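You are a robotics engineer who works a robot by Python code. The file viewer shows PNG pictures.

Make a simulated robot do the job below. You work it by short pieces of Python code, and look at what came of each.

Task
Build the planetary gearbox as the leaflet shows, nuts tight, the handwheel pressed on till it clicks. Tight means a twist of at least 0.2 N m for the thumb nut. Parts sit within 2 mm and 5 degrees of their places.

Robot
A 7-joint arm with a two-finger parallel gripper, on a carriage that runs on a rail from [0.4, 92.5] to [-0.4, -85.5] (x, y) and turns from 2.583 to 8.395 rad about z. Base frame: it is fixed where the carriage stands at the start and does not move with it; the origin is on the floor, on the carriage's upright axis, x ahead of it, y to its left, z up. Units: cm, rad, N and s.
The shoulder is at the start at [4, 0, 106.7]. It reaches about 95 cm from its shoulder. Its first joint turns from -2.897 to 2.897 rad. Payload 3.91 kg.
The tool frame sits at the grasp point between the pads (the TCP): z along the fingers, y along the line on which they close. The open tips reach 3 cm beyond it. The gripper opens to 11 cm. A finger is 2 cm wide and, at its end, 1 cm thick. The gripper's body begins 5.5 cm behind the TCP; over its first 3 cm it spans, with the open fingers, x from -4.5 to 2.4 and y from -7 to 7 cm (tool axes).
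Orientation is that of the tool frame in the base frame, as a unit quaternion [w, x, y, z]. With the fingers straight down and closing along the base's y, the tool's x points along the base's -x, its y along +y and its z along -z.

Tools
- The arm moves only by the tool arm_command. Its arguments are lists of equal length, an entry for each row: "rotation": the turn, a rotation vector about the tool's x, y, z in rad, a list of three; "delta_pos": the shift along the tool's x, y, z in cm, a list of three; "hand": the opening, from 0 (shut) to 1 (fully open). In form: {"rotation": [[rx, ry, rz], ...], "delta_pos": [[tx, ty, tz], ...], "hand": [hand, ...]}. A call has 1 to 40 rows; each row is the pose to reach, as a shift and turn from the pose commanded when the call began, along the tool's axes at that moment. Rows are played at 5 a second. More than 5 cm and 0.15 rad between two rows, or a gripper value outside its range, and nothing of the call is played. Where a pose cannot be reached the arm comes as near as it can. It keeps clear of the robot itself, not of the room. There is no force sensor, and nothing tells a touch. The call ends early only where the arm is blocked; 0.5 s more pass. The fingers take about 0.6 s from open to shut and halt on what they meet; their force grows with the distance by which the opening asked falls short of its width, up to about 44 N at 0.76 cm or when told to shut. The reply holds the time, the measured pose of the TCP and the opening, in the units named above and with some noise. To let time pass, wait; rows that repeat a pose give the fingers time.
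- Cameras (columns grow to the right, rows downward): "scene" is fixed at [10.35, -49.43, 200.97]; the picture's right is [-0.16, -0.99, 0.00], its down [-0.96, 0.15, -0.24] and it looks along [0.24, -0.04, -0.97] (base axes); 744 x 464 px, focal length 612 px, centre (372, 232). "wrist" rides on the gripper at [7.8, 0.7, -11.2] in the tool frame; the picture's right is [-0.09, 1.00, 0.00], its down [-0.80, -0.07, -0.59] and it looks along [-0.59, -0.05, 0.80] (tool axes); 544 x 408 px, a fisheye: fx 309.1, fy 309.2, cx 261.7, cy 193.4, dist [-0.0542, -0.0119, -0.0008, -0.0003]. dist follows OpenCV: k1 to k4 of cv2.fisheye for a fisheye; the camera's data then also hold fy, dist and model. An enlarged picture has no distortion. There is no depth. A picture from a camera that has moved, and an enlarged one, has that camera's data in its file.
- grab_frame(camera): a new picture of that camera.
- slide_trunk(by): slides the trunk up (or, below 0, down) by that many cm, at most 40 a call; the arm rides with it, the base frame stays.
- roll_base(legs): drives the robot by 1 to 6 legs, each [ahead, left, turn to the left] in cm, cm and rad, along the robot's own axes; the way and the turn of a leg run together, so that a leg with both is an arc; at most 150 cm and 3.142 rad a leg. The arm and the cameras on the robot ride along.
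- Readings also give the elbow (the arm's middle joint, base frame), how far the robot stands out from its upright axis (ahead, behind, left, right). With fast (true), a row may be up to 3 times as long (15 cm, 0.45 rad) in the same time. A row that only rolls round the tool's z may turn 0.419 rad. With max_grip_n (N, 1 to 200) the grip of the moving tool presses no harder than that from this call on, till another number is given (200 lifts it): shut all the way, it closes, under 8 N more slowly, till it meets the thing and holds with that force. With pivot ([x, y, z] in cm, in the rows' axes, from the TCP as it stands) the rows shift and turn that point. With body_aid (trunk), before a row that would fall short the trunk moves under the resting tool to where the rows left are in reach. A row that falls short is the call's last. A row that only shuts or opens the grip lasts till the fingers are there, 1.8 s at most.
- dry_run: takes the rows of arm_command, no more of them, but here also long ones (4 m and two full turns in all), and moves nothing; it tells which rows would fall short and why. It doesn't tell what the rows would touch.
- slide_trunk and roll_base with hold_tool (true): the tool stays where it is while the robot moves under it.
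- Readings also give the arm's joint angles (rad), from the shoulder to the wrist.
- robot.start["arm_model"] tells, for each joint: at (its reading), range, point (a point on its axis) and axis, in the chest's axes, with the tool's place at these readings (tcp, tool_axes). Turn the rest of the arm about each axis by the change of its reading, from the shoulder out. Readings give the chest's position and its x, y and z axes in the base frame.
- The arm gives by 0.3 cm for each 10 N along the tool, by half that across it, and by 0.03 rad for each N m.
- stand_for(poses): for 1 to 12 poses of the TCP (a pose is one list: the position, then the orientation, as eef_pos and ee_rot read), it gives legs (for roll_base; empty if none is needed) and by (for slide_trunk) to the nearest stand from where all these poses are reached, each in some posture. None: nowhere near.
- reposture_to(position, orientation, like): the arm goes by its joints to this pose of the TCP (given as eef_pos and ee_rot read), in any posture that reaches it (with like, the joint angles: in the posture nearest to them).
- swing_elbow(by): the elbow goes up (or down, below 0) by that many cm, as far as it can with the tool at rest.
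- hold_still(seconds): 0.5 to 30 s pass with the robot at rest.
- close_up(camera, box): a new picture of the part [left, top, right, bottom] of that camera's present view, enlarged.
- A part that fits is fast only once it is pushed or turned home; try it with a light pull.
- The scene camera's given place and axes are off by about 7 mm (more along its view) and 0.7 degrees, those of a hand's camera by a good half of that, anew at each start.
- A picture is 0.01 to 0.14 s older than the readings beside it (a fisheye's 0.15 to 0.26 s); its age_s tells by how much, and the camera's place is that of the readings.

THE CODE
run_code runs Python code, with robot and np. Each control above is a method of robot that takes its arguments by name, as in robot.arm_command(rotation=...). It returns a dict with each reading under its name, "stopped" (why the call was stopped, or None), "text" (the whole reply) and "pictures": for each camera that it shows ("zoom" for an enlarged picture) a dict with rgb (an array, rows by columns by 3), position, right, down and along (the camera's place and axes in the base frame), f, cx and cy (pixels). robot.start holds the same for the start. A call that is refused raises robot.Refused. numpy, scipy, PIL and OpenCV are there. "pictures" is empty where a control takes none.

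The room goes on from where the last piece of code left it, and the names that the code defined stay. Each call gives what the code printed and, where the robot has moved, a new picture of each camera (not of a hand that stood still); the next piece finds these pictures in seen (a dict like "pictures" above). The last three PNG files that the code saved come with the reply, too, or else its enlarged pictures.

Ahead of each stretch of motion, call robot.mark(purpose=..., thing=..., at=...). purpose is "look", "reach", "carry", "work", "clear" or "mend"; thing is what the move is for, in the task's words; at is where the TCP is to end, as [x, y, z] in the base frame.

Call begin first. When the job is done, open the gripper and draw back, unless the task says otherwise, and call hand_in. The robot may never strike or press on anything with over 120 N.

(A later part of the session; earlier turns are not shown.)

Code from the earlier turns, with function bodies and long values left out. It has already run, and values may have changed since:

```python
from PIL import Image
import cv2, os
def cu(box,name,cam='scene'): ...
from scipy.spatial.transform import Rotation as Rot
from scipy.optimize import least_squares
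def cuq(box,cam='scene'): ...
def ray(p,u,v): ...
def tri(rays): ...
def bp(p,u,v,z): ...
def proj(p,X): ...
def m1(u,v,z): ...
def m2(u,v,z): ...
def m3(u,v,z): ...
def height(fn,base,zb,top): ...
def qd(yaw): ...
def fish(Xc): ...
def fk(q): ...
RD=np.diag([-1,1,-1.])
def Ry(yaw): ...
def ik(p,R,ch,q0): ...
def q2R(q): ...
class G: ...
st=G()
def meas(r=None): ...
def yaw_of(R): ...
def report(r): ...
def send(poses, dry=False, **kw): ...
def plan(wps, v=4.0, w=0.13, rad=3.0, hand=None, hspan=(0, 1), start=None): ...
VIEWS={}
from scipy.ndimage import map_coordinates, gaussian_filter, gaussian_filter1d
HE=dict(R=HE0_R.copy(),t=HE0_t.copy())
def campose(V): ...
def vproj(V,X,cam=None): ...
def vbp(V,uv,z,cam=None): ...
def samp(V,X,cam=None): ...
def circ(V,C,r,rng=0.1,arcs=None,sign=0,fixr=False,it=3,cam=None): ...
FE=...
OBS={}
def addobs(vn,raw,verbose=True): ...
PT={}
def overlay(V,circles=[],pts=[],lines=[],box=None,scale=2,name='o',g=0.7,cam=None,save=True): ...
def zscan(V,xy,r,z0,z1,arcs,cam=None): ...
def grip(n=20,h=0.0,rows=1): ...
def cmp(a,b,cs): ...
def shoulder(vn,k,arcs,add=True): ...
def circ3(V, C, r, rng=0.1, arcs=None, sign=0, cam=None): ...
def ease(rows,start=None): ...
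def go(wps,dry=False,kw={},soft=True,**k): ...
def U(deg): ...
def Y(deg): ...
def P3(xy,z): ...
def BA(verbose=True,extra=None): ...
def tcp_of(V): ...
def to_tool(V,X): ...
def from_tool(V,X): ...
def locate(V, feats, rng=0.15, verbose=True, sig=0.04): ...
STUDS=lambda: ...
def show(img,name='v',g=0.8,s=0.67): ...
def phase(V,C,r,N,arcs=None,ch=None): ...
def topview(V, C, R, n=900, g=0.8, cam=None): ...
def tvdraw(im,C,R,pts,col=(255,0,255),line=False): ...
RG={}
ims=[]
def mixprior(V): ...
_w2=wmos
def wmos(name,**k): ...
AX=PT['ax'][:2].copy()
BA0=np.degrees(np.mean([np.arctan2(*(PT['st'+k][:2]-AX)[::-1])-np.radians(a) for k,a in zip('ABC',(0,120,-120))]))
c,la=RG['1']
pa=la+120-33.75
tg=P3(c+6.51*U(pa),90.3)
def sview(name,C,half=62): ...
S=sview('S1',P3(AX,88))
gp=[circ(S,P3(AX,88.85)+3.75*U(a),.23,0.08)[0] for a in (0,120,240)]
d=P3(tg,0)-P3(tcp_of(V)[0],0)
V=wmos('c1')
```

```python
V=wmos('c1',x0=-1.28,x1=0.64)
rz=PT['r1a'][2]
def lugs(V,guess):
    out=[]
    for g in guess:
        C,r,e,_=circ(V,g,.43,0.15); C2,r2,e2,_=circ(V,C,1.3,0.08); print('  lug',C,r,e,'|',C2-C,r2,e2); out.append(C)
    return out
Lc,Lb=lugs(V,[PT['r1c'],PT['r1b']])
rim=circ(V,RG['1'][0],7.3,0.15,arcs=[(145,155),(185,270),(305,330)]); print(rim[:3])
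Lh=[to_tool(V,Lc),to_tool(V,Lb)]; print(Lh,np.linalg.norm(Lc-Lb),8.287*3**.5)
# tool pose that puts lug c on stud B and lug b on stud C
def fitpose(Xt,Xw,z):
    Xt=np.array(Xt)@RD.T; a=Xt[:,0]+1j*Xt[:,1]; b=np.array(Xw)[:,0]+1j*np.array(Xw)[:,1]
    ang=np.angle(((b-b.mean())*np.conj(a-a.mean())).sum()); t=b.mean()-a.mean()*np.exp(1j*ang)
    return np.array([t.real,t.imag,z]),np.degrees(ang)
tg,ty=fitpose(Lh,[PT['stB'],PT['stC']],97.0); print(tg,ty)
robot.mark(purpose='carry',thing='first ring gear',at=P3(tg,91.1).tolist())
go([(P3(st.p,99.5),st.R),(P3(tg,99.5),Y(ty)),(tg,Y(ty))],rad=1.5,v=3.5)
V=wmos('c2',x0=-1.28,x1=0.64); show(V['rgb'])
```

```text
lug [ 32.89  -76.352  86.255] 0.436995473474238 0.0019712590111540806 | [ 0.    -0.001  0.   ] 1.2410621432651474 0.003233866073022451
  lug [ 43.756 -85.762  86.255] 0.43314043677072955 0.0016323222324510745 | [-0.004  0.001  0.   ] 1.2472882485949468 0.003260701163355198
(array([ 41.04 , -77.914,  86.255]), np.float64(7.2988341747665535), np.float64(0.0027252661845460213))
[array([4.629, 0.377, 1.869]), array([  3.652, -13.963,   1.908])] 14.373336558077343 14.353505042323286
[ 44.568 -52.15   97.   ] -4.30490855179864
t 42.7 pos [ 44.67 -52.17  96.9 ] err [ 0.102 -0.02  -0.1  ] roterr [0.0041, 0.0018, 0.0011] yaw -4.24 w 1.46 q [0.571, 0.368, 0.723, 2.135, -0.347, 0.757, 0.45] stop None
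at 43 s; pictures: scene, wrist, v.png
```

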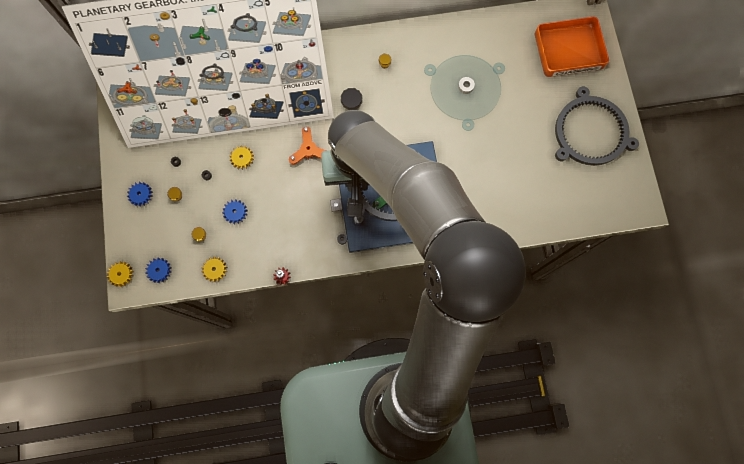

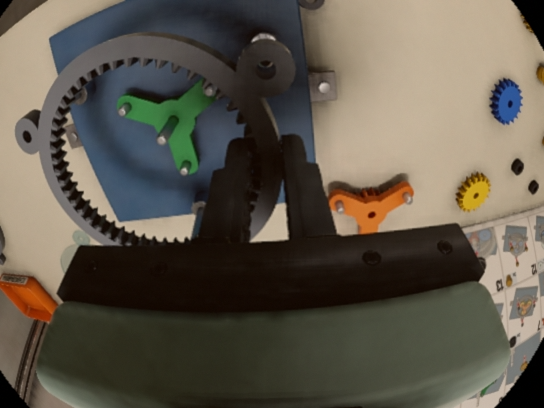

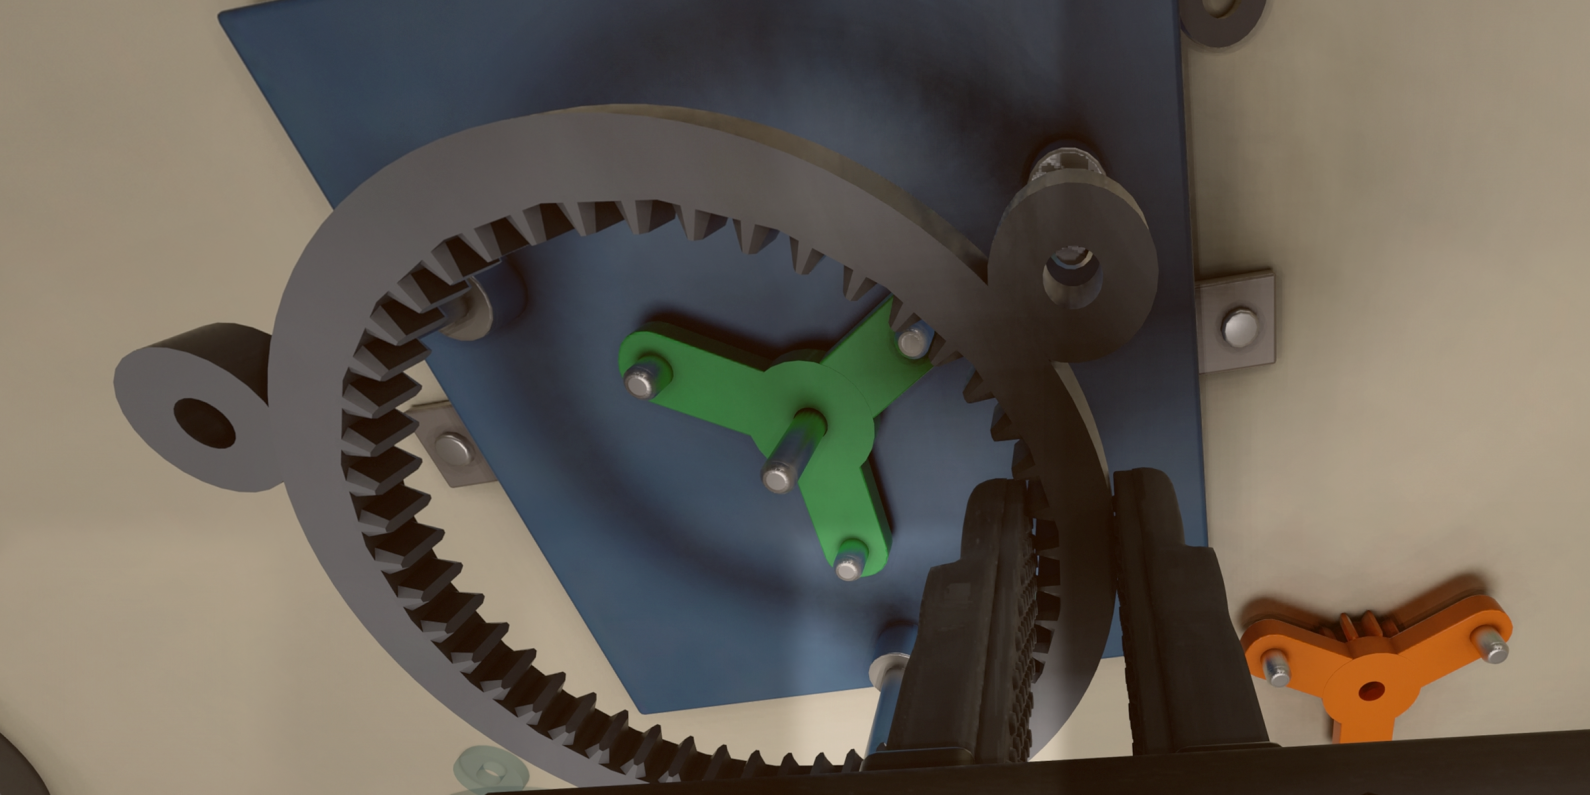

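```python
def edges(V,R,t,c,r,arcs,rng,sign=0):
    th=np.radians(np.arange(0,360,3.)) if arcs is None else np.radians(np.concatenate([np.arange(a,b,min(3,6/r)) for a,b in arcs]))
    rr=r+np.linspace(-rng,rng,61)
    Xl=np.stack([c[0]+np.outer(np.cos(th),rr),c[1]+np.outer(np.sin(th),rr),np.full((len(th),61),float(c[2]))],-1)
    X=Xl@R.T+t
    I=np.log(samp(V,X)+25); g=gaussian_filter1d(I,0.012/(rng/30),axis=1,order=1,mode='nearest')
    m=np.linalg.norm(g,axis=2) if sign==0 else sign*g.sum(2)
    j=np.argmax(m[:,2:-2],1)+2; i=np.arange(len(th)); w=np.maximum(m[i,j],0); w=np.sqrt(np.minimum(w/np.median(w),1))
    return vproj(V,X[i,j]),w
def fit_rigid(V,model,R,t,rngs=(0.2,0.1,0.05),pri=(1,1,1,.1,.1,.1)):
    o,Rc=campose(V); R0,t0=R.copy(),np.array(t,float); x=np.zeros(6)
    for rng in rngs:
        E=[edges(V,R,t,c,r,a,rng) for c,r,a in model]
        D=[np.c_[(uv[:,0]-V['cx'])/V['f'],(uv[:,1]-V['cy'])/V['f'],np.ones(len(uv))]@Rc.T for uv,w in E]
        def f(x,parts=False):
            R=Rot.from_rotvec(x[3:]).as_matrix()@R0; ol=(o-t0-x[:3])@R; res=[]
            for (c,r,a),d,(uv,w) in zip(model,D,E):
                dl=d@R; P=ol+dl*((c[2]-ol[2])/dl[:,2])[:,None]
                res.append(w*(np.hypot(P[:,0]-c[0],P[:,1]-c[1])-r)/0.006)
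            if parts: return res
            return np.concatenate(res+[x/np.array(pri)*4])
        s=least_squares(f,x,loss='cauchy',f_scale=1.5); x=s.x
        R=Rot.from_rotvec(x[3:]).as_matrix()@R0; t=t0+x[:3]
    print('  fit: med err',[round(np.median(np.abs(e))*0.006,4) for e in f(x,True)],'t',t,'rot deg',np.degrees(Rot.from_matrix(R).as_rotvec()))
    return R,t
def Rz(d): return Rot.from_euler('z',d,degrees=True).as_matrix()
RS=8.288
RING=[(RS*U(120),.43,None),(RS*U(120),1.245,[(30,210)]),(RS*U(240),.43,None),(RS*U(240),1.245,[(150,330)]),(np.zeros(3),7.295,[(96,108),(134,228),(252,290)])]
V=VIEWS['c1']; R1,t1=fit_rigid(V,RING,Rz(49.07),[41.04,-77.914,86.255])
p1_,Rt1=tcp_of(V)
V=VIEWS['c2']
locate(V,[('ax',PT['ax'],.27,None),('o',PT['o'],.42,None),('s3',PT['s3'],.435,[(-60,60)])]+[('g%d'%i,gp[i],.21,None) for i in range(3)],sig=0.05)
p2_,Rt2=tcp_of(V)
R2,t2=fit_rigid(V,RING,Rt2@Rt1.T@R1,p2_+Rt2@Rt1.T@(t1-p1_))
print('pred',p2_+Rt2@Rt1.T@(t1-p1_),np.degrees(Rot.from_matrix(Rt2@Rt1.T@R1).as_rotvec()))
for k,a in zip('ABC',(0,120,240)): print(k,t2+R2@(RS*U(a)+[0,0,-1.2])-PT['st'+k])
overlay(V,[(PT['ax'],.27),(PT['stB'],.3),(PT['boltB'],.5),(PT['boltC'],.5)]+[(P3(PT['st'+k],88.0),.9) for k in 'ABC']+[(g,.21) for g in gp],scale=1.4)
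```

```text
fit: med err [np.float64(0.0072), np.float64(0.0028), np.float64(0.0019), np.float64(0.0031), np.float64(0.0031)] t [ 41.038 -77.921  86.231] rot deg [-0.233 -0.    49.07 ]
  ax [0.006 0.042] r 0.244 e 0.0066 False
  o [-0.009 -0.   ] r 0.416 e 0.0029 True
  g0 [ 0.092 -0.   ] r 0.258 e 0.0104 False
  g1 [ 0.066 -0.037] r 0.248 e 0.0056 False
  g2 [ 0.063 -0.049] r 0.257 e 0.0076 False
 located with 1 corr [0.0015, 0.0676, 0.0213, 0.0007, -0.0002, 0.0006] tcp [ 44.621 -52.093  96.971] tcp-cmd [ 0.052  0.058 -0.029]
  fit: med err [np.float64(0.0075), np.float64(0.0034), np.float64(0.0016), np.float64(0.003), np.float64(0.002)] t [ 44.174 -58.582  95.02 ] rot deg [ 0.391  0.177 -0.044]
pred [ 44.135 -58.579  95.039] [ 0.103  0.186 -0.381]
A [0.095 0.124 0.847]
B [0.052 0.042 0.934]
C [0.143 0.042 0.837]
at 43 s; pictures: o.png
```

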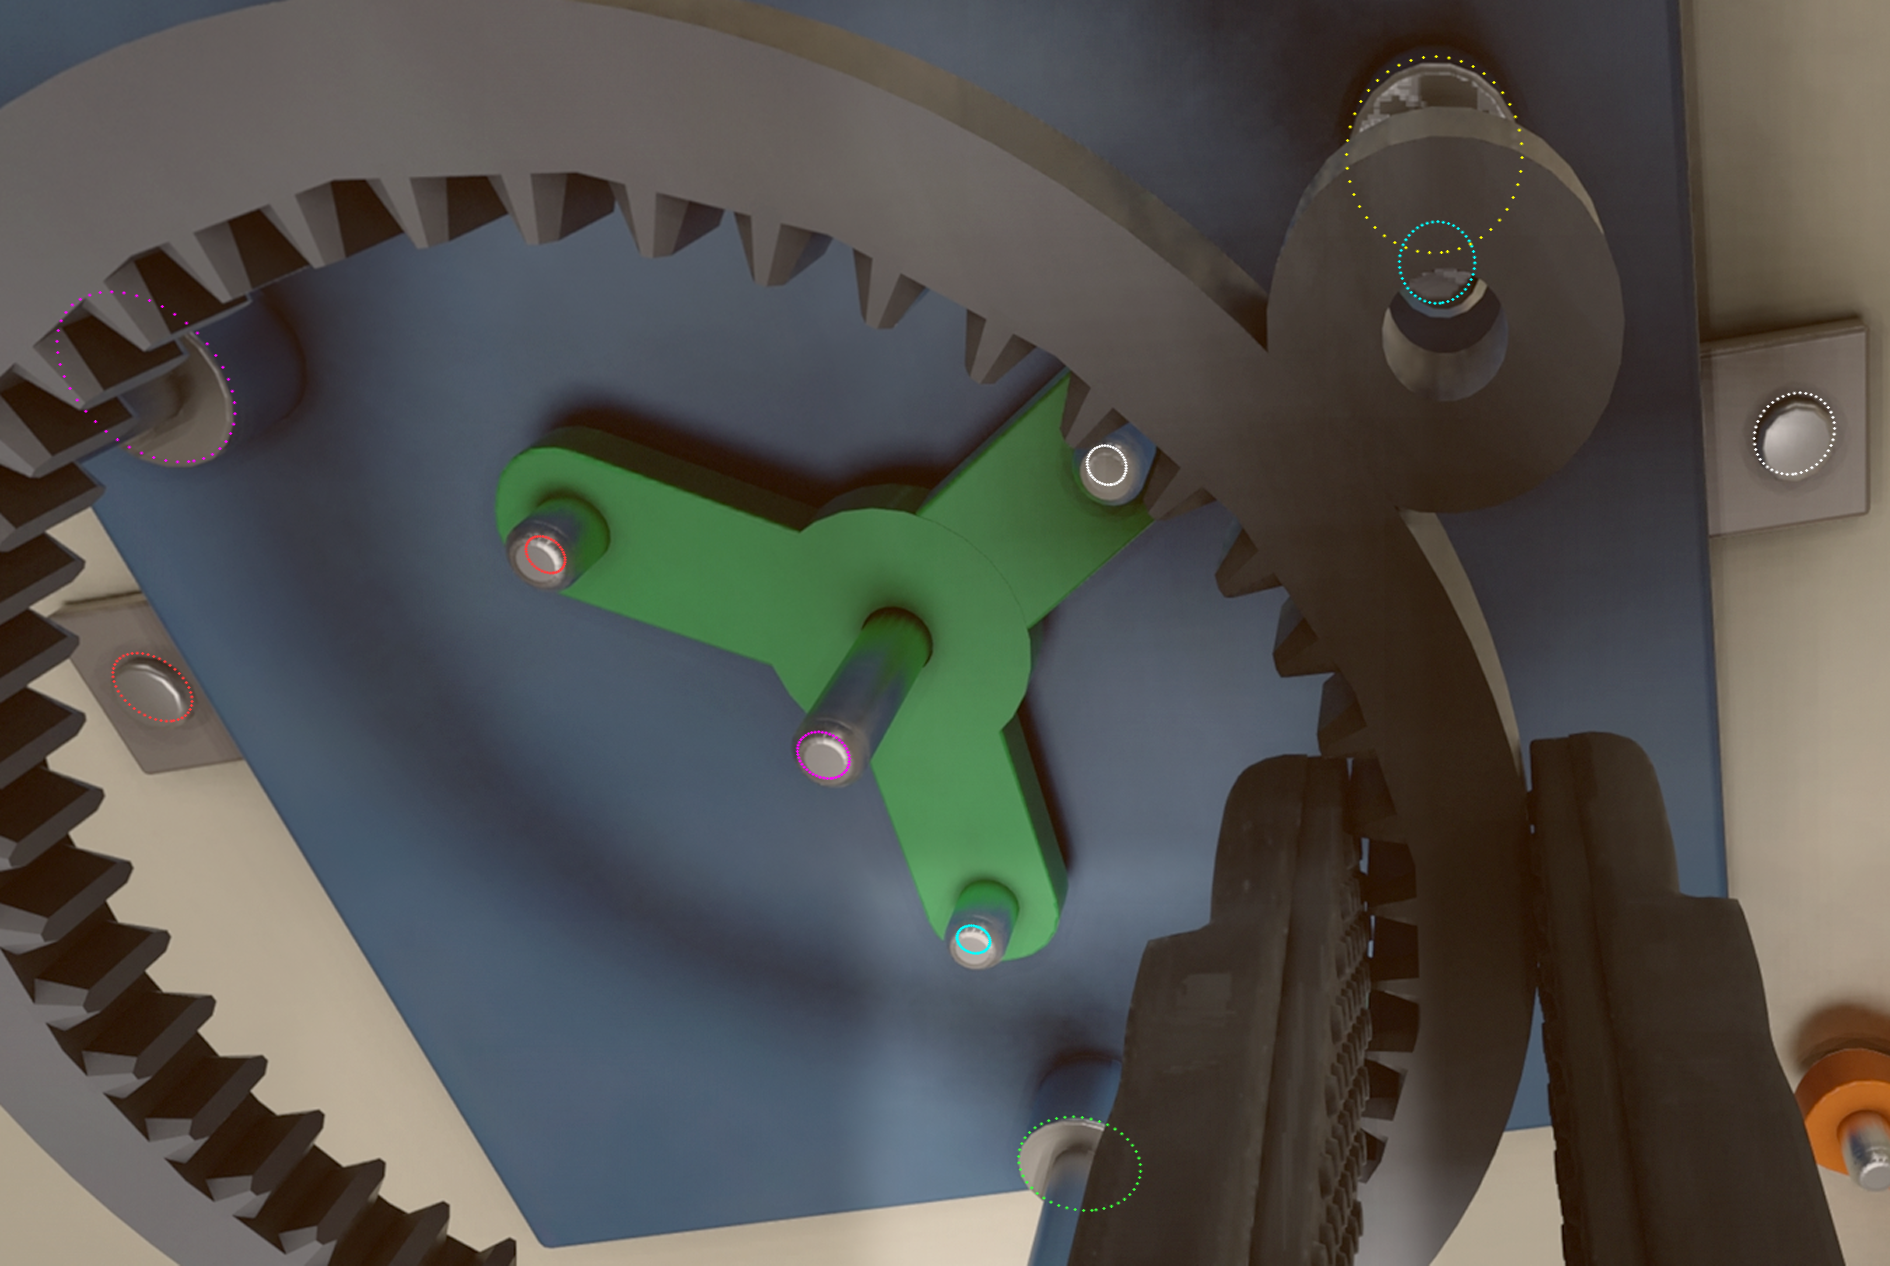

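```python
def mcirc(c,r,arcs=None,ds=None):
    st_=ds or min(6,np.degrees(0.08/r))
    th=np.radians(np.arange(0,360,st_)) if arcs is None else np.radians(np.concatenate([np.arange(a,b,st_) for a,b in arcs]))
    n=np.stack([np.cos(th),np.sin(th),0*th],1); return np.array(c)+r*n,n
def mline(a,b,ds=0.2):
    a=np.array(a,float);b=np.array(b,float);L=np.linalg.norm(b-a);t=np.arange(0,L,ds)/L; d=(b-a)/L
    return a+np.outer(t,b-a),np.repeat(np.array([[d[1],-d[0],0]]),len(t),0)
def findedges(V,P,N,rng,cam=None,sign=0):
    s=np.linspace(-rng,rng,41); X=P[:,None]+N[:,None]*s[None,:,None]
    I=np.log(samp(V,X,cam)+25); g=gaussian_filter1d(I,max(0.012/(rng/20),0.8),axis=1,order=1,mode='nearest')
    m=np.linalg.norm(g,axis=2) if sign==0 else sign*g.sum(2)
    j=np.argmax(m[:,2:-2],1)+2; i=np.arange(len(P)); 
    a,b,c=m[i,j-1],m[i,j],m[i,j+1]; dj=np.clip(0.5*(a-c)/np.minimum(a-2*b+c,-1e-9),-.5,.5)
    off=s[j]+dj*rng/20; stren=b/(rng/20)*0.03
    uv=vproj(V,P+N*off[:,None],cam); H,W=V['rgb'].shape[:2]
    ok=(uv[:,0]>8)&(uv[:,0]<W-8)&(uv[:,1]>8)&(uv[:,1]<H-8)&(j>2)&(j<38)
    T=np.cross([0,0,1.],N); tt=vproj(V,P+T*0.01,cam)-vproj(V,P,cam); nn=np.stack([tt[:,1],-tt[:,0]],1); nn/=np.linalg.norm(nn,axis=1)[:,None]
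    return uv,nn,np.clip(stren/0.25,0,1)*ok,off
Bm=lambda x,y,z: P3(P3(AX,0)+Rz(BA0)@[x,y,0],z)
ZP=86.40
def plate(h=9.98):
    c=[(h,h),(-h,h),(-h,-h),(h,-h)]
    return [mline(Bm(*c[i-1],ZP),Bm(*c[i],ZP)) for i in range(4)]
for vn in ['a5d','b2','a6','b3','a1','S0']:
    V=VIEWS[vn]; out=[]
    for P,N in plate():
        uv,nn,w,off=findedges(V,P,N,0.15,sign=1)
        k=w>0.9; out.append((k.sum(),np.median(off[k]).round(3) if k.sum()>5 else None))
    print(vn,out)
```

```text
a5d [(np.int64(2), None), (np.int64(6), np.float64(-0.034)), (np.int64(0), None), (np.int64(91), np.float64(-0.081))]
b2 [(np.int64(4), None), (np.int64(5), None), (np.int64(0), None), (np.int64(79), np.float64(-0.082))]
a6 [(np.int64(0), None), (np.int64(4), None), (np.int64(0), None), (np.int64(59), np.float64(-0.11))]
b3 [(np.int64(0), None), (np.int64(2), None), (np.int64(0), None), (np.int64(64), np.float64(-0.107))]
a1 [(np.int64(30), np.float64(-0.127)), (np.int64(74), np.float64(0.024)), (np.int64(69), np.float64(0.028)), (np.int64(46), np.float64(-0.047))]
S0 [(np.int64(99), np.float64(-0.076)), (np.int64(98), np.float64(-0.028)), (np.int64(99), np.float64(0.049)), (np.int64(100), np.float64(-0.008))]
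at 43 s; pictures: none, as the robot has not moved
```

```python
data=[]
for vn in ['a5d','b2','a6','b3','a1','S0']:
    V=VIEWS[vn]; out=[]
    for i,(P,N) in enumerate(plate()):
        uv,nn,w,off=findedges(V,P,N,0.35,sign=1)
        k=w>0.9; o=campose(V)[0]; sl=((P-o)*N).sum(1)/(o[2]-ZP)
        if k.sum()>5:
            md=np.median(off[k]); k&=abs(off-md)<0.06
            pf=np.polyfit(np.arange(len(P))[k]*0.2-10,off[k],1)
            out.append((i,int(k.sum()),round(float(sl.mean()),2),round(float(pf[1]),3),round(float(pf[0]),4)))
    print(vn,out)
```

```text
a5d [(0, 44, 0.91, -0.18, -0.0026), (1, 75, 0.5, -0.143, 0.0012), (3, 86, 0.53, -0.081, 0.0008)]
b2 [(0, 52, 0.79, -0.156, -0.0022), (1, 65, 0.49, -0.143, 0.0002), (3, 76, 0.55, -0.084, 0.0003)]
a6 [(1, 52, 0.67, -0.199, 0.0011), (3, 54, 0.74, -0.109, -0.0)]
b3 [(1, 61, 0.65, -0.2, -0.0005), (3, 62, 0.72, -0.108, 0.0008)]
a1 [(0, 50, 0.84, -0.125, -0.0028), (1, 36, -0.27, 0.036, 0.0011), (2, 69, -0.14, 0.028, -0.0002), (3, 46, 0.97, -0.052, 0.0013)]
S0 [(0, 96, 0.38, -0.077, -0.0002), (1, 86, 0.01, -0.027, 0.0014), (2, 90, -0.21, 0.05, 0.0001), (3, 99, 0.17, -0.008, 0.0012)]
at 43 s; pictures: none, as the robot has not moved
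```

```python
def plate():
    z=86.18; c=[(9.995,9.945),(-9.98,9.945),(-9.98,-10.02),(9.995,-10.02)]
    return [mline(Bm(*c[i-1],z),Bm(*c[i],z))+(1,) for i in range(4)]
def locate2(V,model,rngs=(0.3,0.12,0.06),sig=0.08,sigr=0.002,verbose=True):
    def cam(x):
        R=Rot.from_rotvec(x[3:]).as_matrix()@V['R']; return V['p']+x[:3]+R@HE['t'],R@HE['R']
    x=np.zeros(6)
    for rng in rngs:
        E=[findedges(V,m[0],m[1],rng,cam(x),sign=m[2] if len(m)>2 else 0) for m in model]
        def f(x,parts=False):
            c=cam(x); res=[w*((vproj(V,m[0],c)-uv)*nn).sum(1)/max(1,(w.sum()/12)**.5)/0.7 for m,(uv,nn,w,off) in zip(model,E)]
            if parts: return [(int((w>.5).sum()),round(float(np.median(((vproj(V,m[0],c)-uv)*nn).sum(1)[w>.5])),2) if (w>.5).any() else None) for m,(uv,nn,w,off) in zip(model,E)]
            return np.concatenate(res+[x[:3]/sig,x[3:]/sigr])
        x=least_squares(f,x,loss='cauchy',f_scale=1.0,x_scale=[1,1,1,.03,.03,.03]).x
    V['cam']=cam(x); p,R=tcp_of(V)
    if verbose: print(' loc',f(x,True),'\n  tcp',p,'tcp-cmd',p-V['pc'],'rot-cmd',Rot.from_matrix(R@V['Rc'].T).as_rotvec().round(4).tolist())
for vn in ['b2','a5d']:
    V=dict(VIEWS[vn]); print(tcp_of(V)[0]); locate2(V,plate()+[mcirc(PT['st'+k],.3) for k in 'BC']+[mcirc(PT['r1a'],.428)])
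V=VIEWS['c2']
locate2(V,plate()+[mcirc(PT['ax'],.26),mcirc(P3(AX,87.85),1.595,[(35,85),(155,205),(275,325)]),mcirc(PT['o'],.42),mcirc(PT['s3'],.95,[(-70,70)])])
p2_,Rt2=tcp_of(V)
R2,t2=fit_rigid(V,RING,Rt2@Rt1.T@R1,p2_+Rt2@Rt1.T@(t1-p1_))
for k,a in zip('ABC',(0,120,240)): print(k,t2+R2@(RS*U(a)+[0,0,-1.2])-PT['st'+k])
overlay(V,[(PT['ax'],.26),(PT['stB'],.3),(PT['boltB'],.5),(PT['boltC'],.5)]+[(P3(PT['st'+k],88.0),.9) for k in 'ABC']+[(g,.21) for g in gp],scale=1.2)
```

```text
[ 46.553 -58.628  94.681]
 loc [(56, -0.16), (72, -0.05), (0, None), (79, -0.15), (59, 0.34), (50, 0.22), (60, 0.01)] 
  tcp [ 46.553 -58.63   94.683] tcp-cmd [-0.02   0.027 -0.017] rot-cmd [0.0005, -0.0018, 0.0007]
[ 44.138 -58.721  94.888]
 loc [(47, 0.03), (83, -0.2), (0, None), (90, -0.17), (58, -0.18), (51, -0.05), (60, 0.06)] 
  tcp [ 44.137 -58.726  94.889] tcp-cmd [-0.013 -0.006 -0.111] rot-cmd [0.0003, -0.0006, -0.0002]
 loc [(51, -0.29), (67, 0.09), (4, -0.51), (82, 0.21), (60, -0.13), (48, -0.42), (60, -0.2), (28, 0.24)] 
  tcp [ 44.584 -52.167  96.962] tcp-cmd [ 0.016 -0.017 -0.038] rot-cmd [0.0098, 0.0014, 0.0014]
  fit: med err [np.float64(0.0075), np.float64(0.0034), np.float64(0.0016), np.float64(0.003), np.float64(0.002)] t [ 44.139 -58.643  94.964] rot deg [ 0.8    0.216 -0.027]
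A [0.059 0.075 0.786]
B [ 0.013 -0.011  0.933]
C [ 0.109 -0.011  0.733]
at 43 s; pictures: o.png
```

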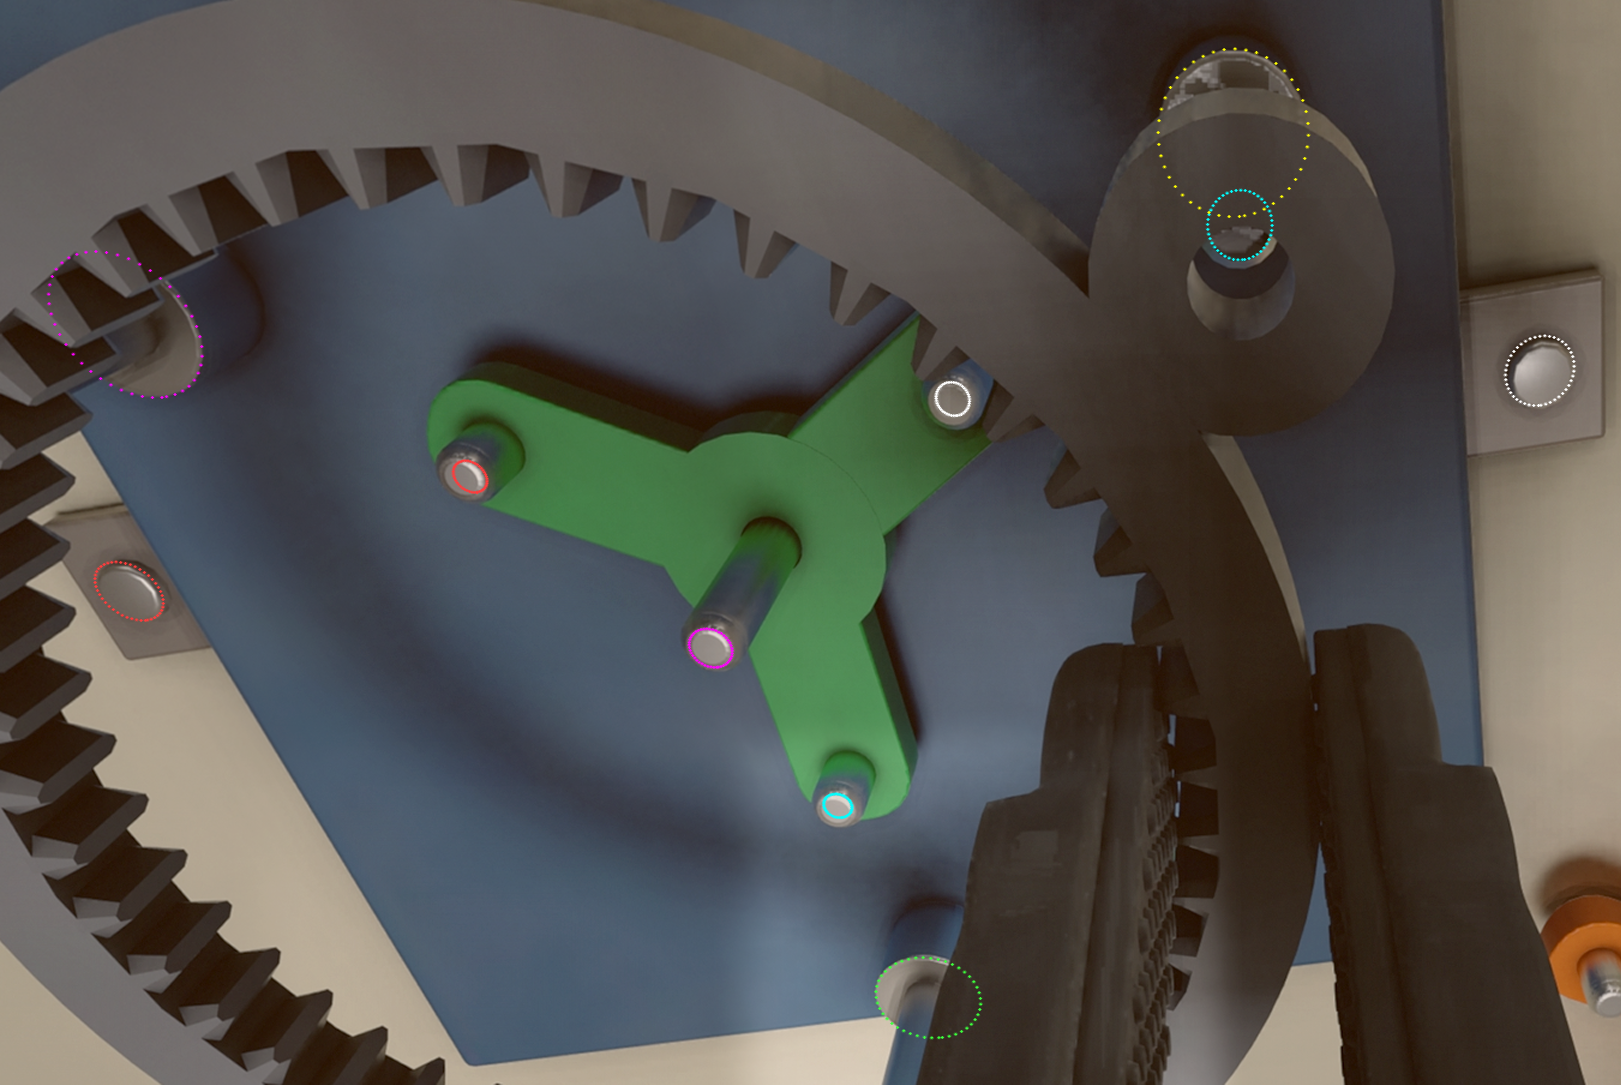

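```python
def correct(pivot,dR,dp):
    # commanded pose after turning the held part by dR about pivot and shifting it by dp
    return pivot+dR@(st.p-pivot)+dp, dR@st.R
piv=t2+R2@[0,0,-1.2]
dR=Rot.from_rotvec(np.radians([-0.7,-0.15,BA0+0.027])).as_matrix()
p,R=correct(piv,dR,P3(AX-piv[:2],-0.62))
go([(p,R)],v=0.4)
V=wmos('c3',x0=-1.28,x1=0.64)
locate2(V,plate()+[mcirc(PT['ax'],.26),mcirc(P3(AX,87.85),1.595,[(35,85),(155,205),(275,325)]),mcirc(PT['o'],.42),mcirc(PT['s3'],.95,[(-70,70)])])
p2_,Rt2=tcp_of(V)
R2,t2=fit_rigid(V,RING,Rt2@Rt1.T@R1,p2_+Rt2@Rt1.T@(t1-p1_))
for k,a in zip('ABC',(0,120,240)): print(k,t2+R2@(RS*U(a)+[0,0,-1.2])-PT['st'+k])
show(V['rgb'])
```

```text
t 43.7 pos [ 44.53 -52.11  96.24] err [-0.015  0.019 -0.062] roterr [0.0022, 0.003, 0.0019] yaw -4.59 w 1.46 q [0.546, 0.377, 0.702, 2.143, -0.377, 0.74, 0.485] stop None
 loc [(50, -0.33), (68, 0.11), (6, -0.38), (83, 0.25), (60, -0.03), (49, -0.66), (60, -0.21), (27, 0.3)] 
  tcp [ 44.622 -52.134  96.342] tcp-cmd [ 0.077 -0.005  0.04 ] rot-cmd [0.0097, 0.004, 0.0017]
  fit: med err [np.float64(0.0085), np.float64(0.0034), np.float64(0.0017), np.float64(0.0032), np.float64(0.0022)] t [ 44.135 -58.631  94.424] rot deg [ 0.096  0.21  -0.394]
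A [0.055 0.018 0.246]
B [0.056 0.013 0.304]
C [0.059 0.012 0.28 ]
at 44 s; pictures: scene, wrist, v.png
```

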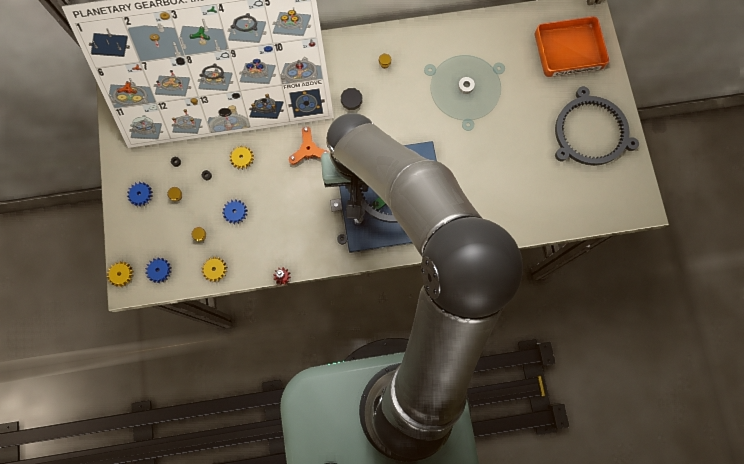

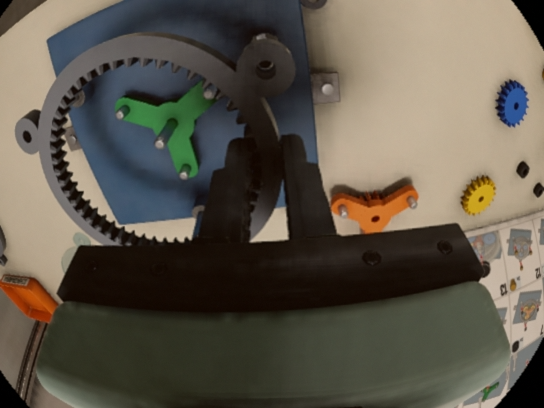

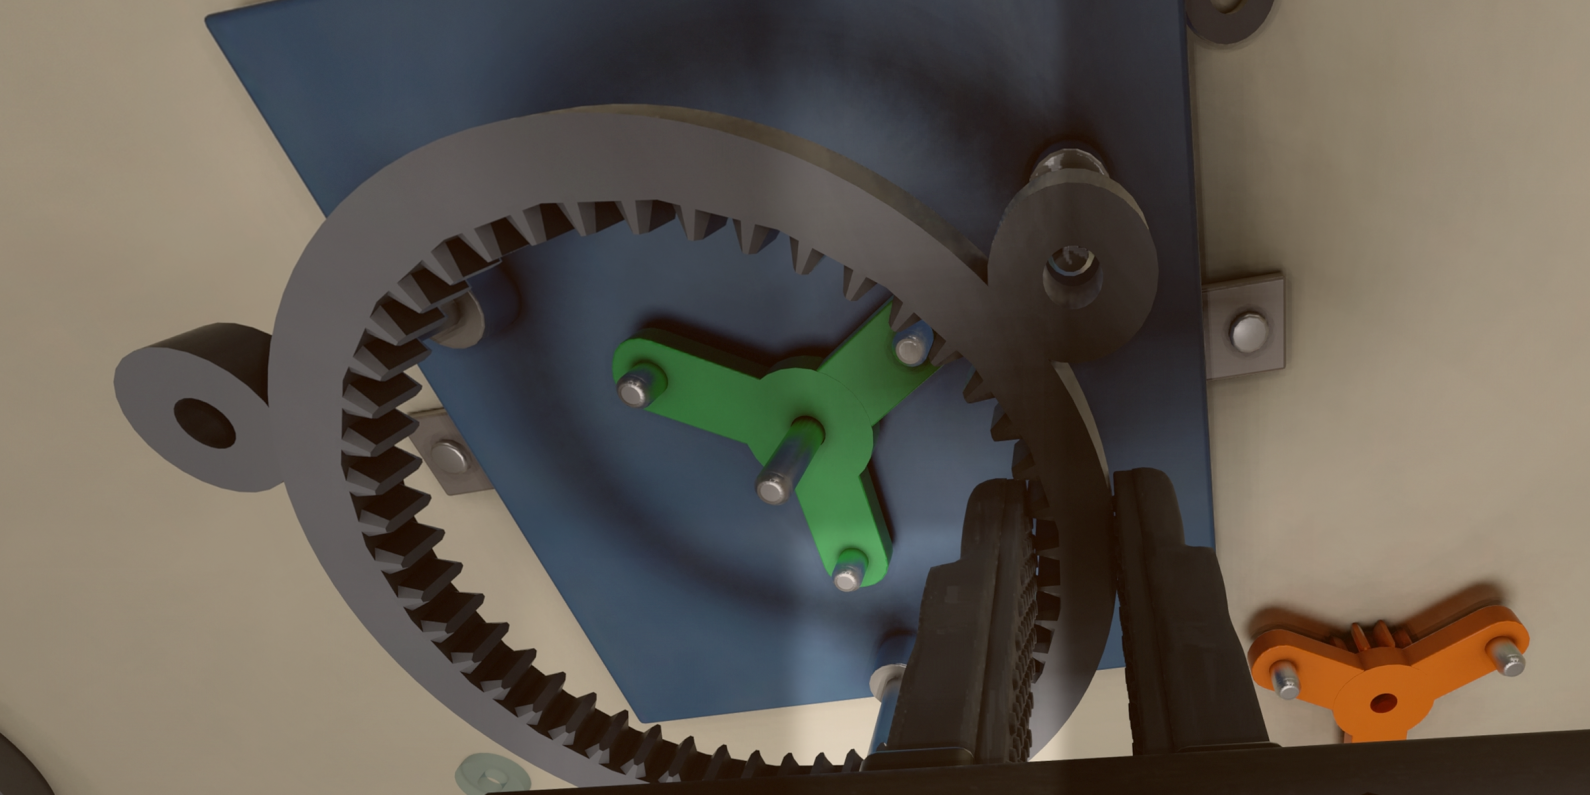

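```python
def ringcheck(name,model):
    V=wmos(name,x0=-1.28,x1=0.64)
    locate2(V,model)
    p2_,Rt2=tcp_of(V)
    R2,t2=fit_rigid(V,RING,Rt2@Rt1.T@R1,p2_+Rt2@Rt1.T@(t1-p1_))
    for k,a in zip('ABC',(0,120,240)): print(k,t2+R2@(RS*U(a)+[0,0,-1.2])-PT['st'+k])
    show(V['rgb']); return R2,t2
p=st.p+[-0.045,-0.01,0]
go([(p+[0,0,-0.15],st.R),(p+[0,0,-1.8],st.R)],v=0.35,rad=0.1)
M1=plate()+[mcirc(PT['ax'],.26),mcirc(P3(AX,87.85),1.595,[(35,85),(155,205),(275,325)]),mcirc(PT['o'],.42),mcirc(PT['s3'],.95,[(-70,70)])]
R2,t2=ringcheck('c4',M1)
```

```text
t 45.4 pos [ 44.51 -52.07  94.92] err [0.01  0.069 0.418] roterr [-0.0038, 0.0012, 0.0019] yaw -4.59 w 1.46 q [0.515, 0.403, 0.675, 2.15, -0.41, 0.716, 0.52] stop None
 loc [(42, -0.11), (71, 0.09), (7, -0.11), (71, 0.22), (60, 0.9), (44, -0.42), (43, 0.04), (28, 0.09)] 
  tcp [ 44.555 -52.09   95.014] tcp-cmd [0.055 0.049 0.512] rot-cmd [0.0007, 0.0028, 0.0006]
  fit: med err [np.float64(0.0069), np.float64(0.0022), np.float64(0.0017), np.float64(0.0031), np.float64(0.0028)] t [ 44.066 -58.601  93.143] rot deg [-0.488  0.298 -0.437]
A [-0.015  0.03  -1.047]
B [-0.009  0.034 -1.044]
C [-0.016  0.033 -0.921]
at 45 s; pictures: scene, wrist, v.png
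```

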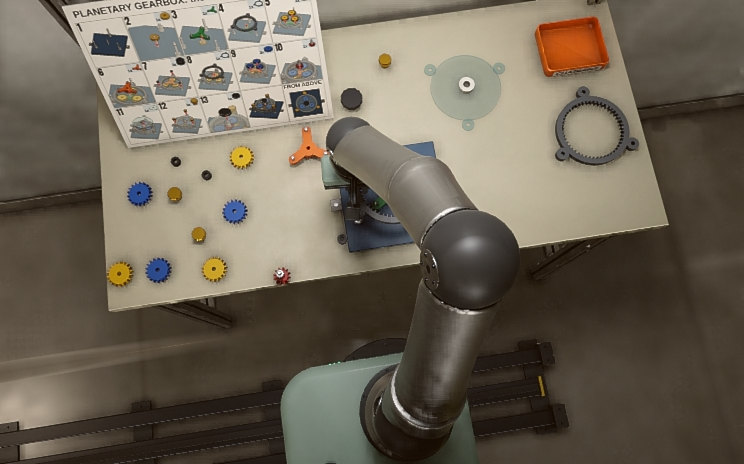

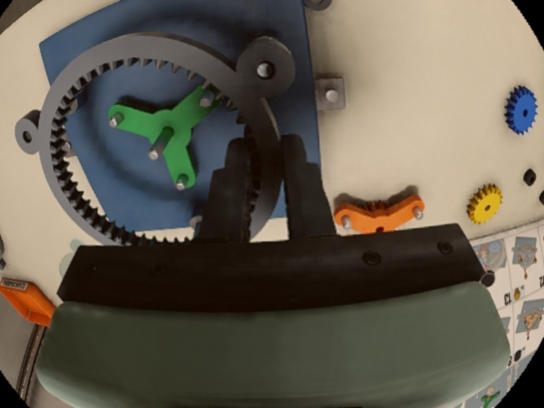

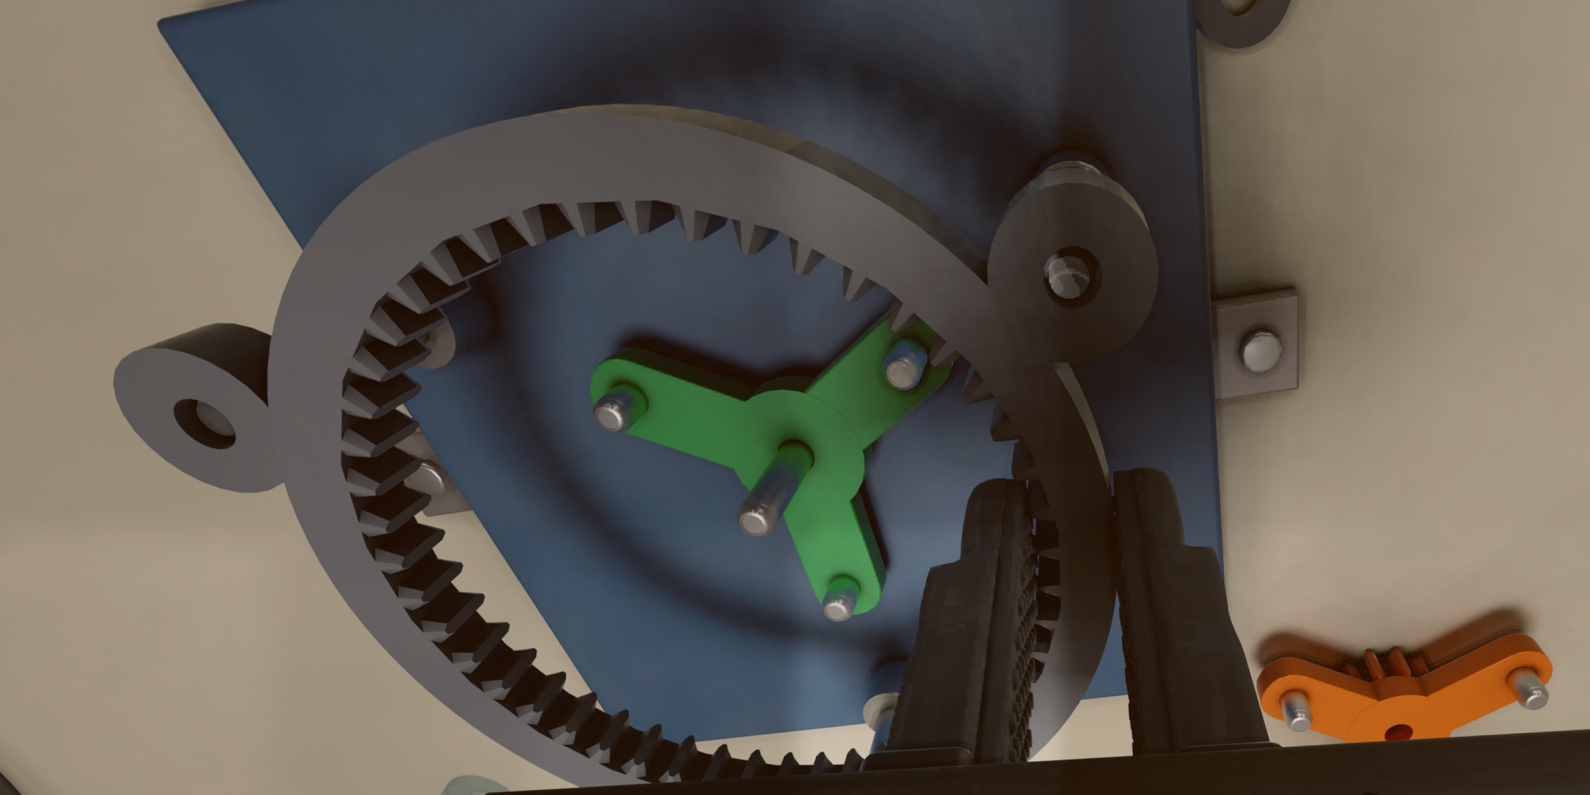

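```python
V=VIEWS['c4']; ims=[]
for k,a in [('B',120),('C',240)]:
    h=t2+R2@(RS*U(a)); uv=vproj(V,h)[0].astype(int)
    ims.append(overlay(V,[(h,.43),(PT['st'+k],.3)],box=[uv[0]-70,uv[1]-70,uv[0]+70,uv[1]+70],scale=5,save=False,g=0.55))
V5=VIEWS['b2']; uv=vproj(V5,PT['stC']-[0,0,.7])[0].astype(int)
ims.append(overlay(V5,[(PT['stC']-[0,0,1.07],.4)],box=[uv[0]-70,uv[1]-70,uv[0]+70,uv[1]+70],scale=5,save=False,g=0.55))
Image.fromarray(np.hstack(ims)).save('o.png')
```

```text
at 45 s; pictures: none, as the robot has not moved
```

View /workdir/runs/start0/o.png

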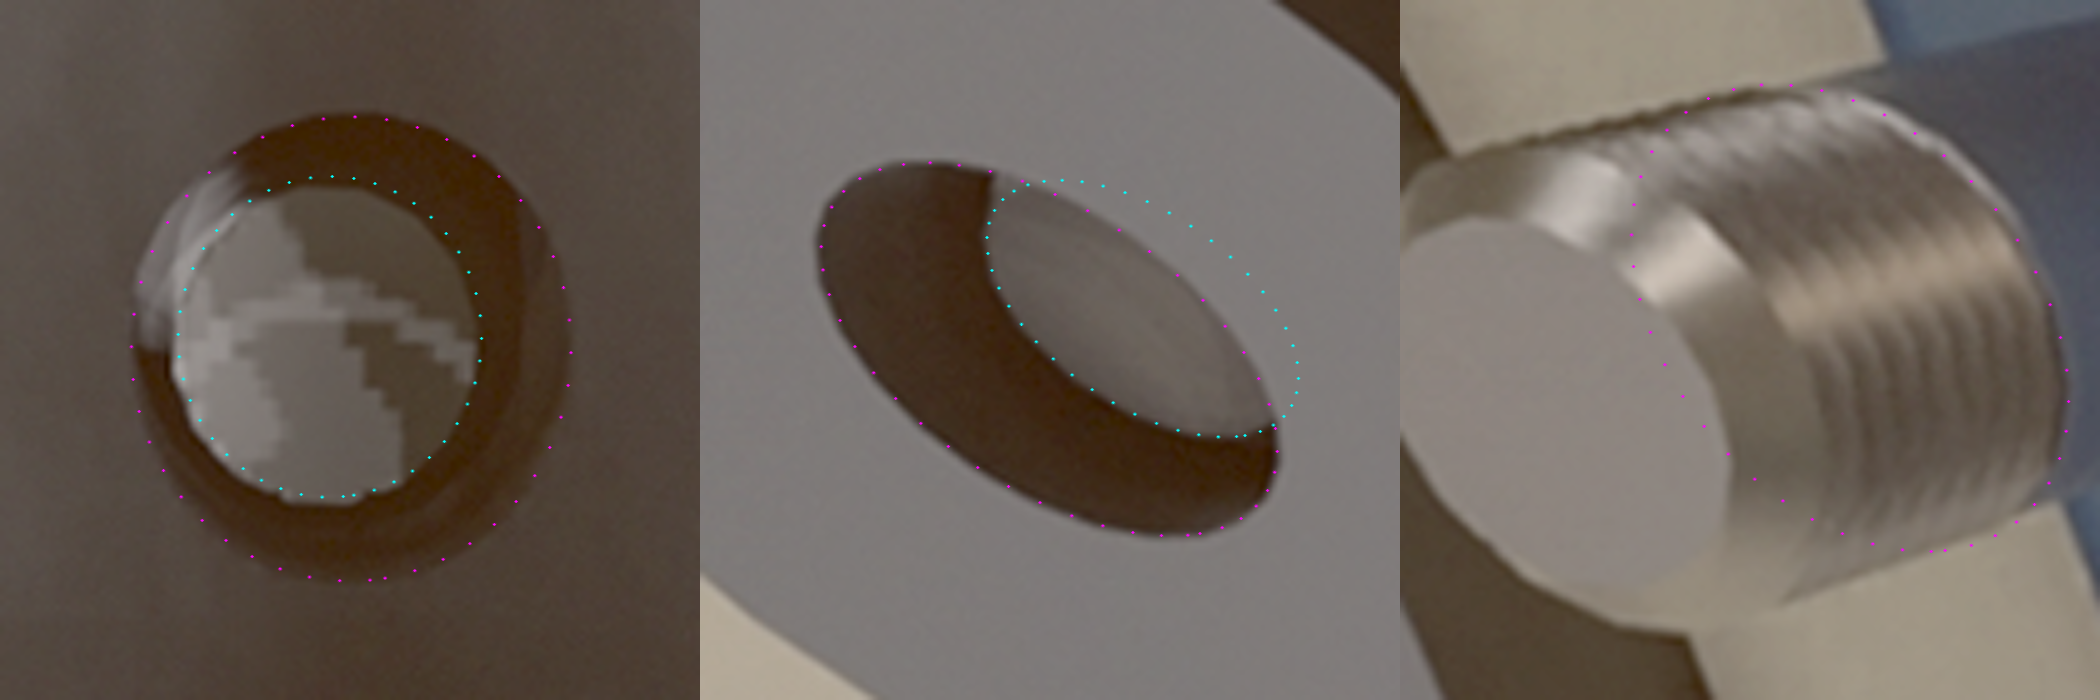

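```python
robot.mark(purpose='mend',thing='first ring gear',at=P3(st.p,95.1).tolist())
go([(st.p+[0.0,-0.03,0.6],st.R)],v=0.5)
R2,t2=ringcheck('c5',M1)
```

```text
t 46.4 pos [ 44.54 -52.16  95.11] err [0.04  0.009 0.008] roterr [0.0042, 0.0009, -0.0021] yaw -4.81 w 1.46 q [0.524, 0.4, 0.679, 2.154, -0.4, 0.712, 0.506] stop None
 loc [(42, -0.2), (72, 0.07), (8, -0.23), (66, 0.18), (60, 0.53), (44, -0.7), (53, -0.11), (27, 0.34)] 
  tcp [ 44.532 -52.175  95.018] tcp-cmd [ 0.032 -0.005 -0.084] rot-cmd [0.0066, 0.0026, -0.0001]
  fit: med err [np.float64(0.007), np.float64(0.002), np.float64(0.0019), np.float64(0.003), np.float64(0.0032)] t [ 44.04  -58.673  93.11 ] rot deg [-0.17   0.308 -0.475]
A [-0.042 -0.041 -1.081]
B [-0.031 -0.029 -1.036]
C [-0.048 -0.029 -0.993]
at 46 s; pictures: scene, wrist, v.png
```

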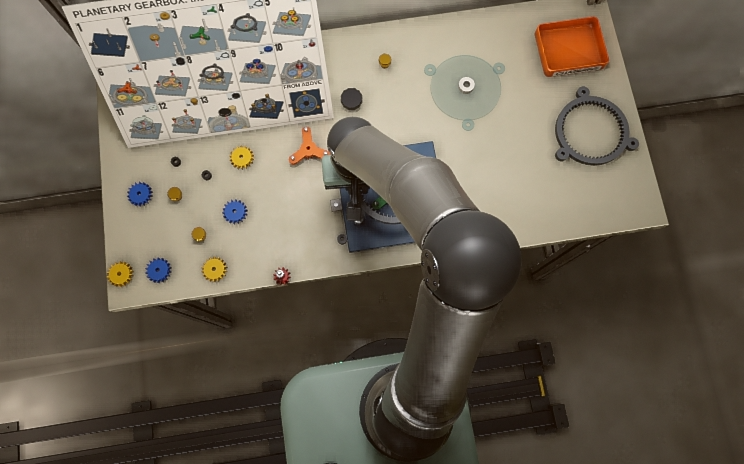

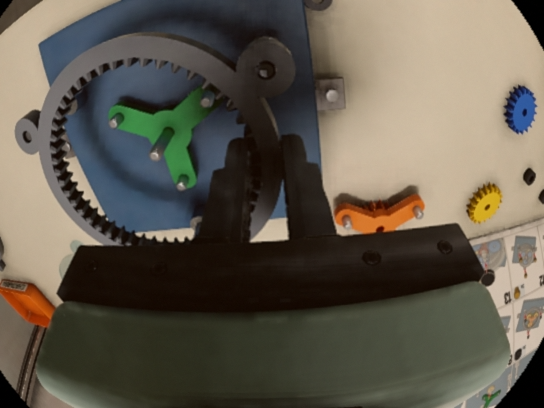

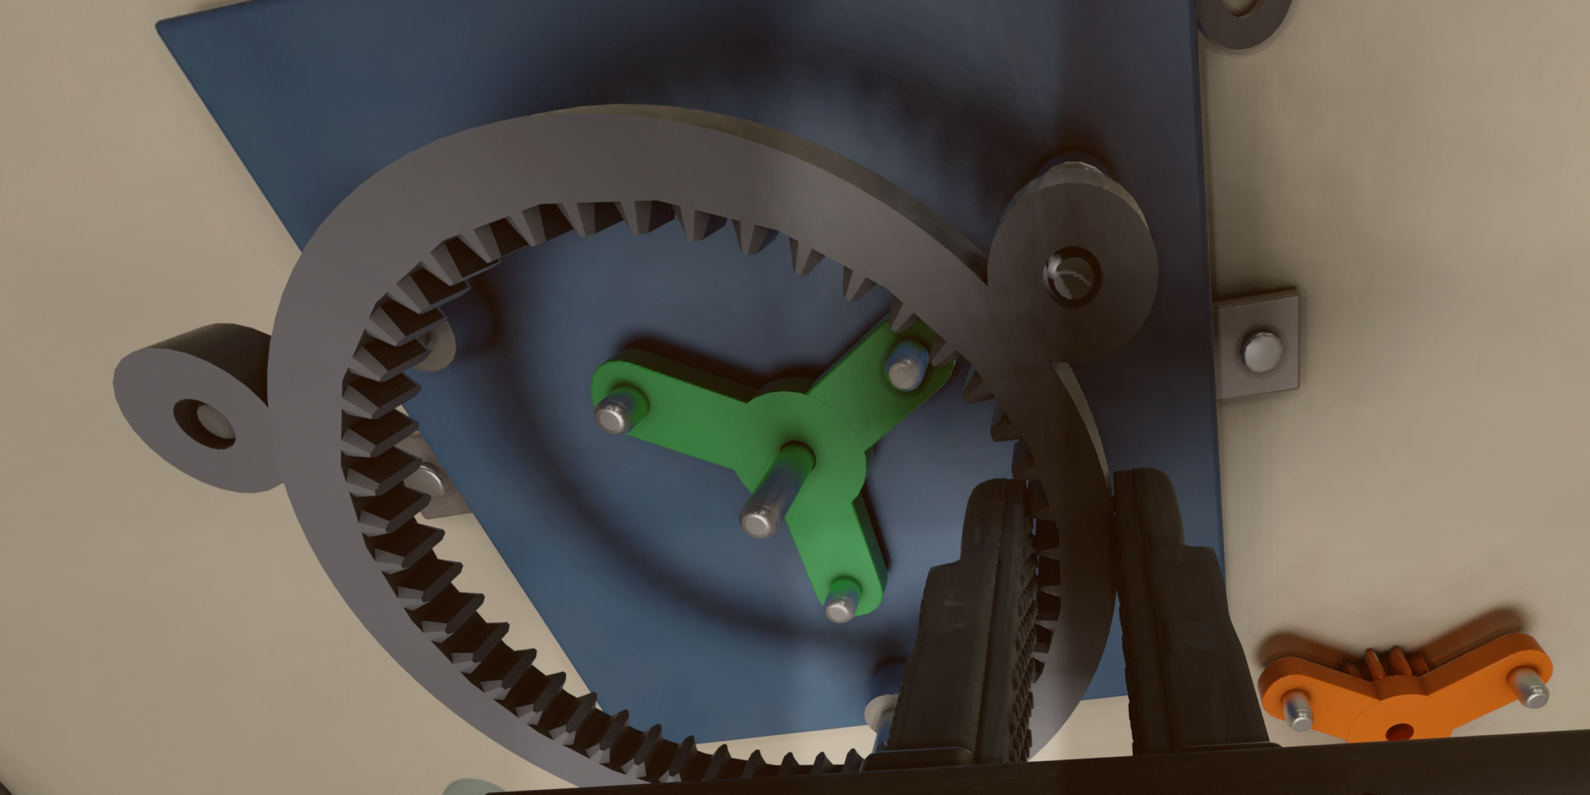

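```python
robot.mark(purpose='carry',thing='first ring gear',at=P3(st.p,91.1).tolist())
c=st.p+[0.035,0.02,0]
rows=[(c+[0,0,-0.05],st.R,0),(c+[0,0,-0.18],st.R,0)]
for i,a in enumerate([0,90,180,270]): rows.append((c+0.035*U(a)+[0,0,-0.26-0.06*i],st.R,0))
rows+=[(c+[0,0,-0.5],st.R,0),(c+[0,0,-0.52],st.R,0)]
send(rows)
R2,t2=ringcheck('c6',M1)
```

```text
t 48.1 pos [ 44.68 -52.18  94.62] err [ 0.145 -0.031  0.038] roterr [0.0022, 0.003, 0.0019] yaw -4.59 w 1.46 q [0.517, 0.41, 0.67, 2.155, -0.41, 0.7, 0.513] stop None
 loc [(39, -0.11), (72, 0.02), (7, -0.12), (65, 0.17), (60, 0.73), (44, -0.66), (27, 0.19), (28, 0.14)] 
  tcp [ 44.566 -52.205  94.624] tcp-cmd [ 0.031 -0.056  0.042] rot-cmd [0.0065, 0.0031, 0.0004]
  fit: med err [np.float64(0.0109), np.float64(0.0035), np.float64(0.0065), np.float64(0.0031), np.float64(0.0019)] t [ 44.077 -58.71   92.721] rot deg [-0.093  0.308 -0.424]
A [-0.005 -0.068 -1.471]
B [ 0.    -0.067 -1.416]
C [-0.004 -0.068 -1.392]
at 48 s; pictures: scene, wrist, v.png
```

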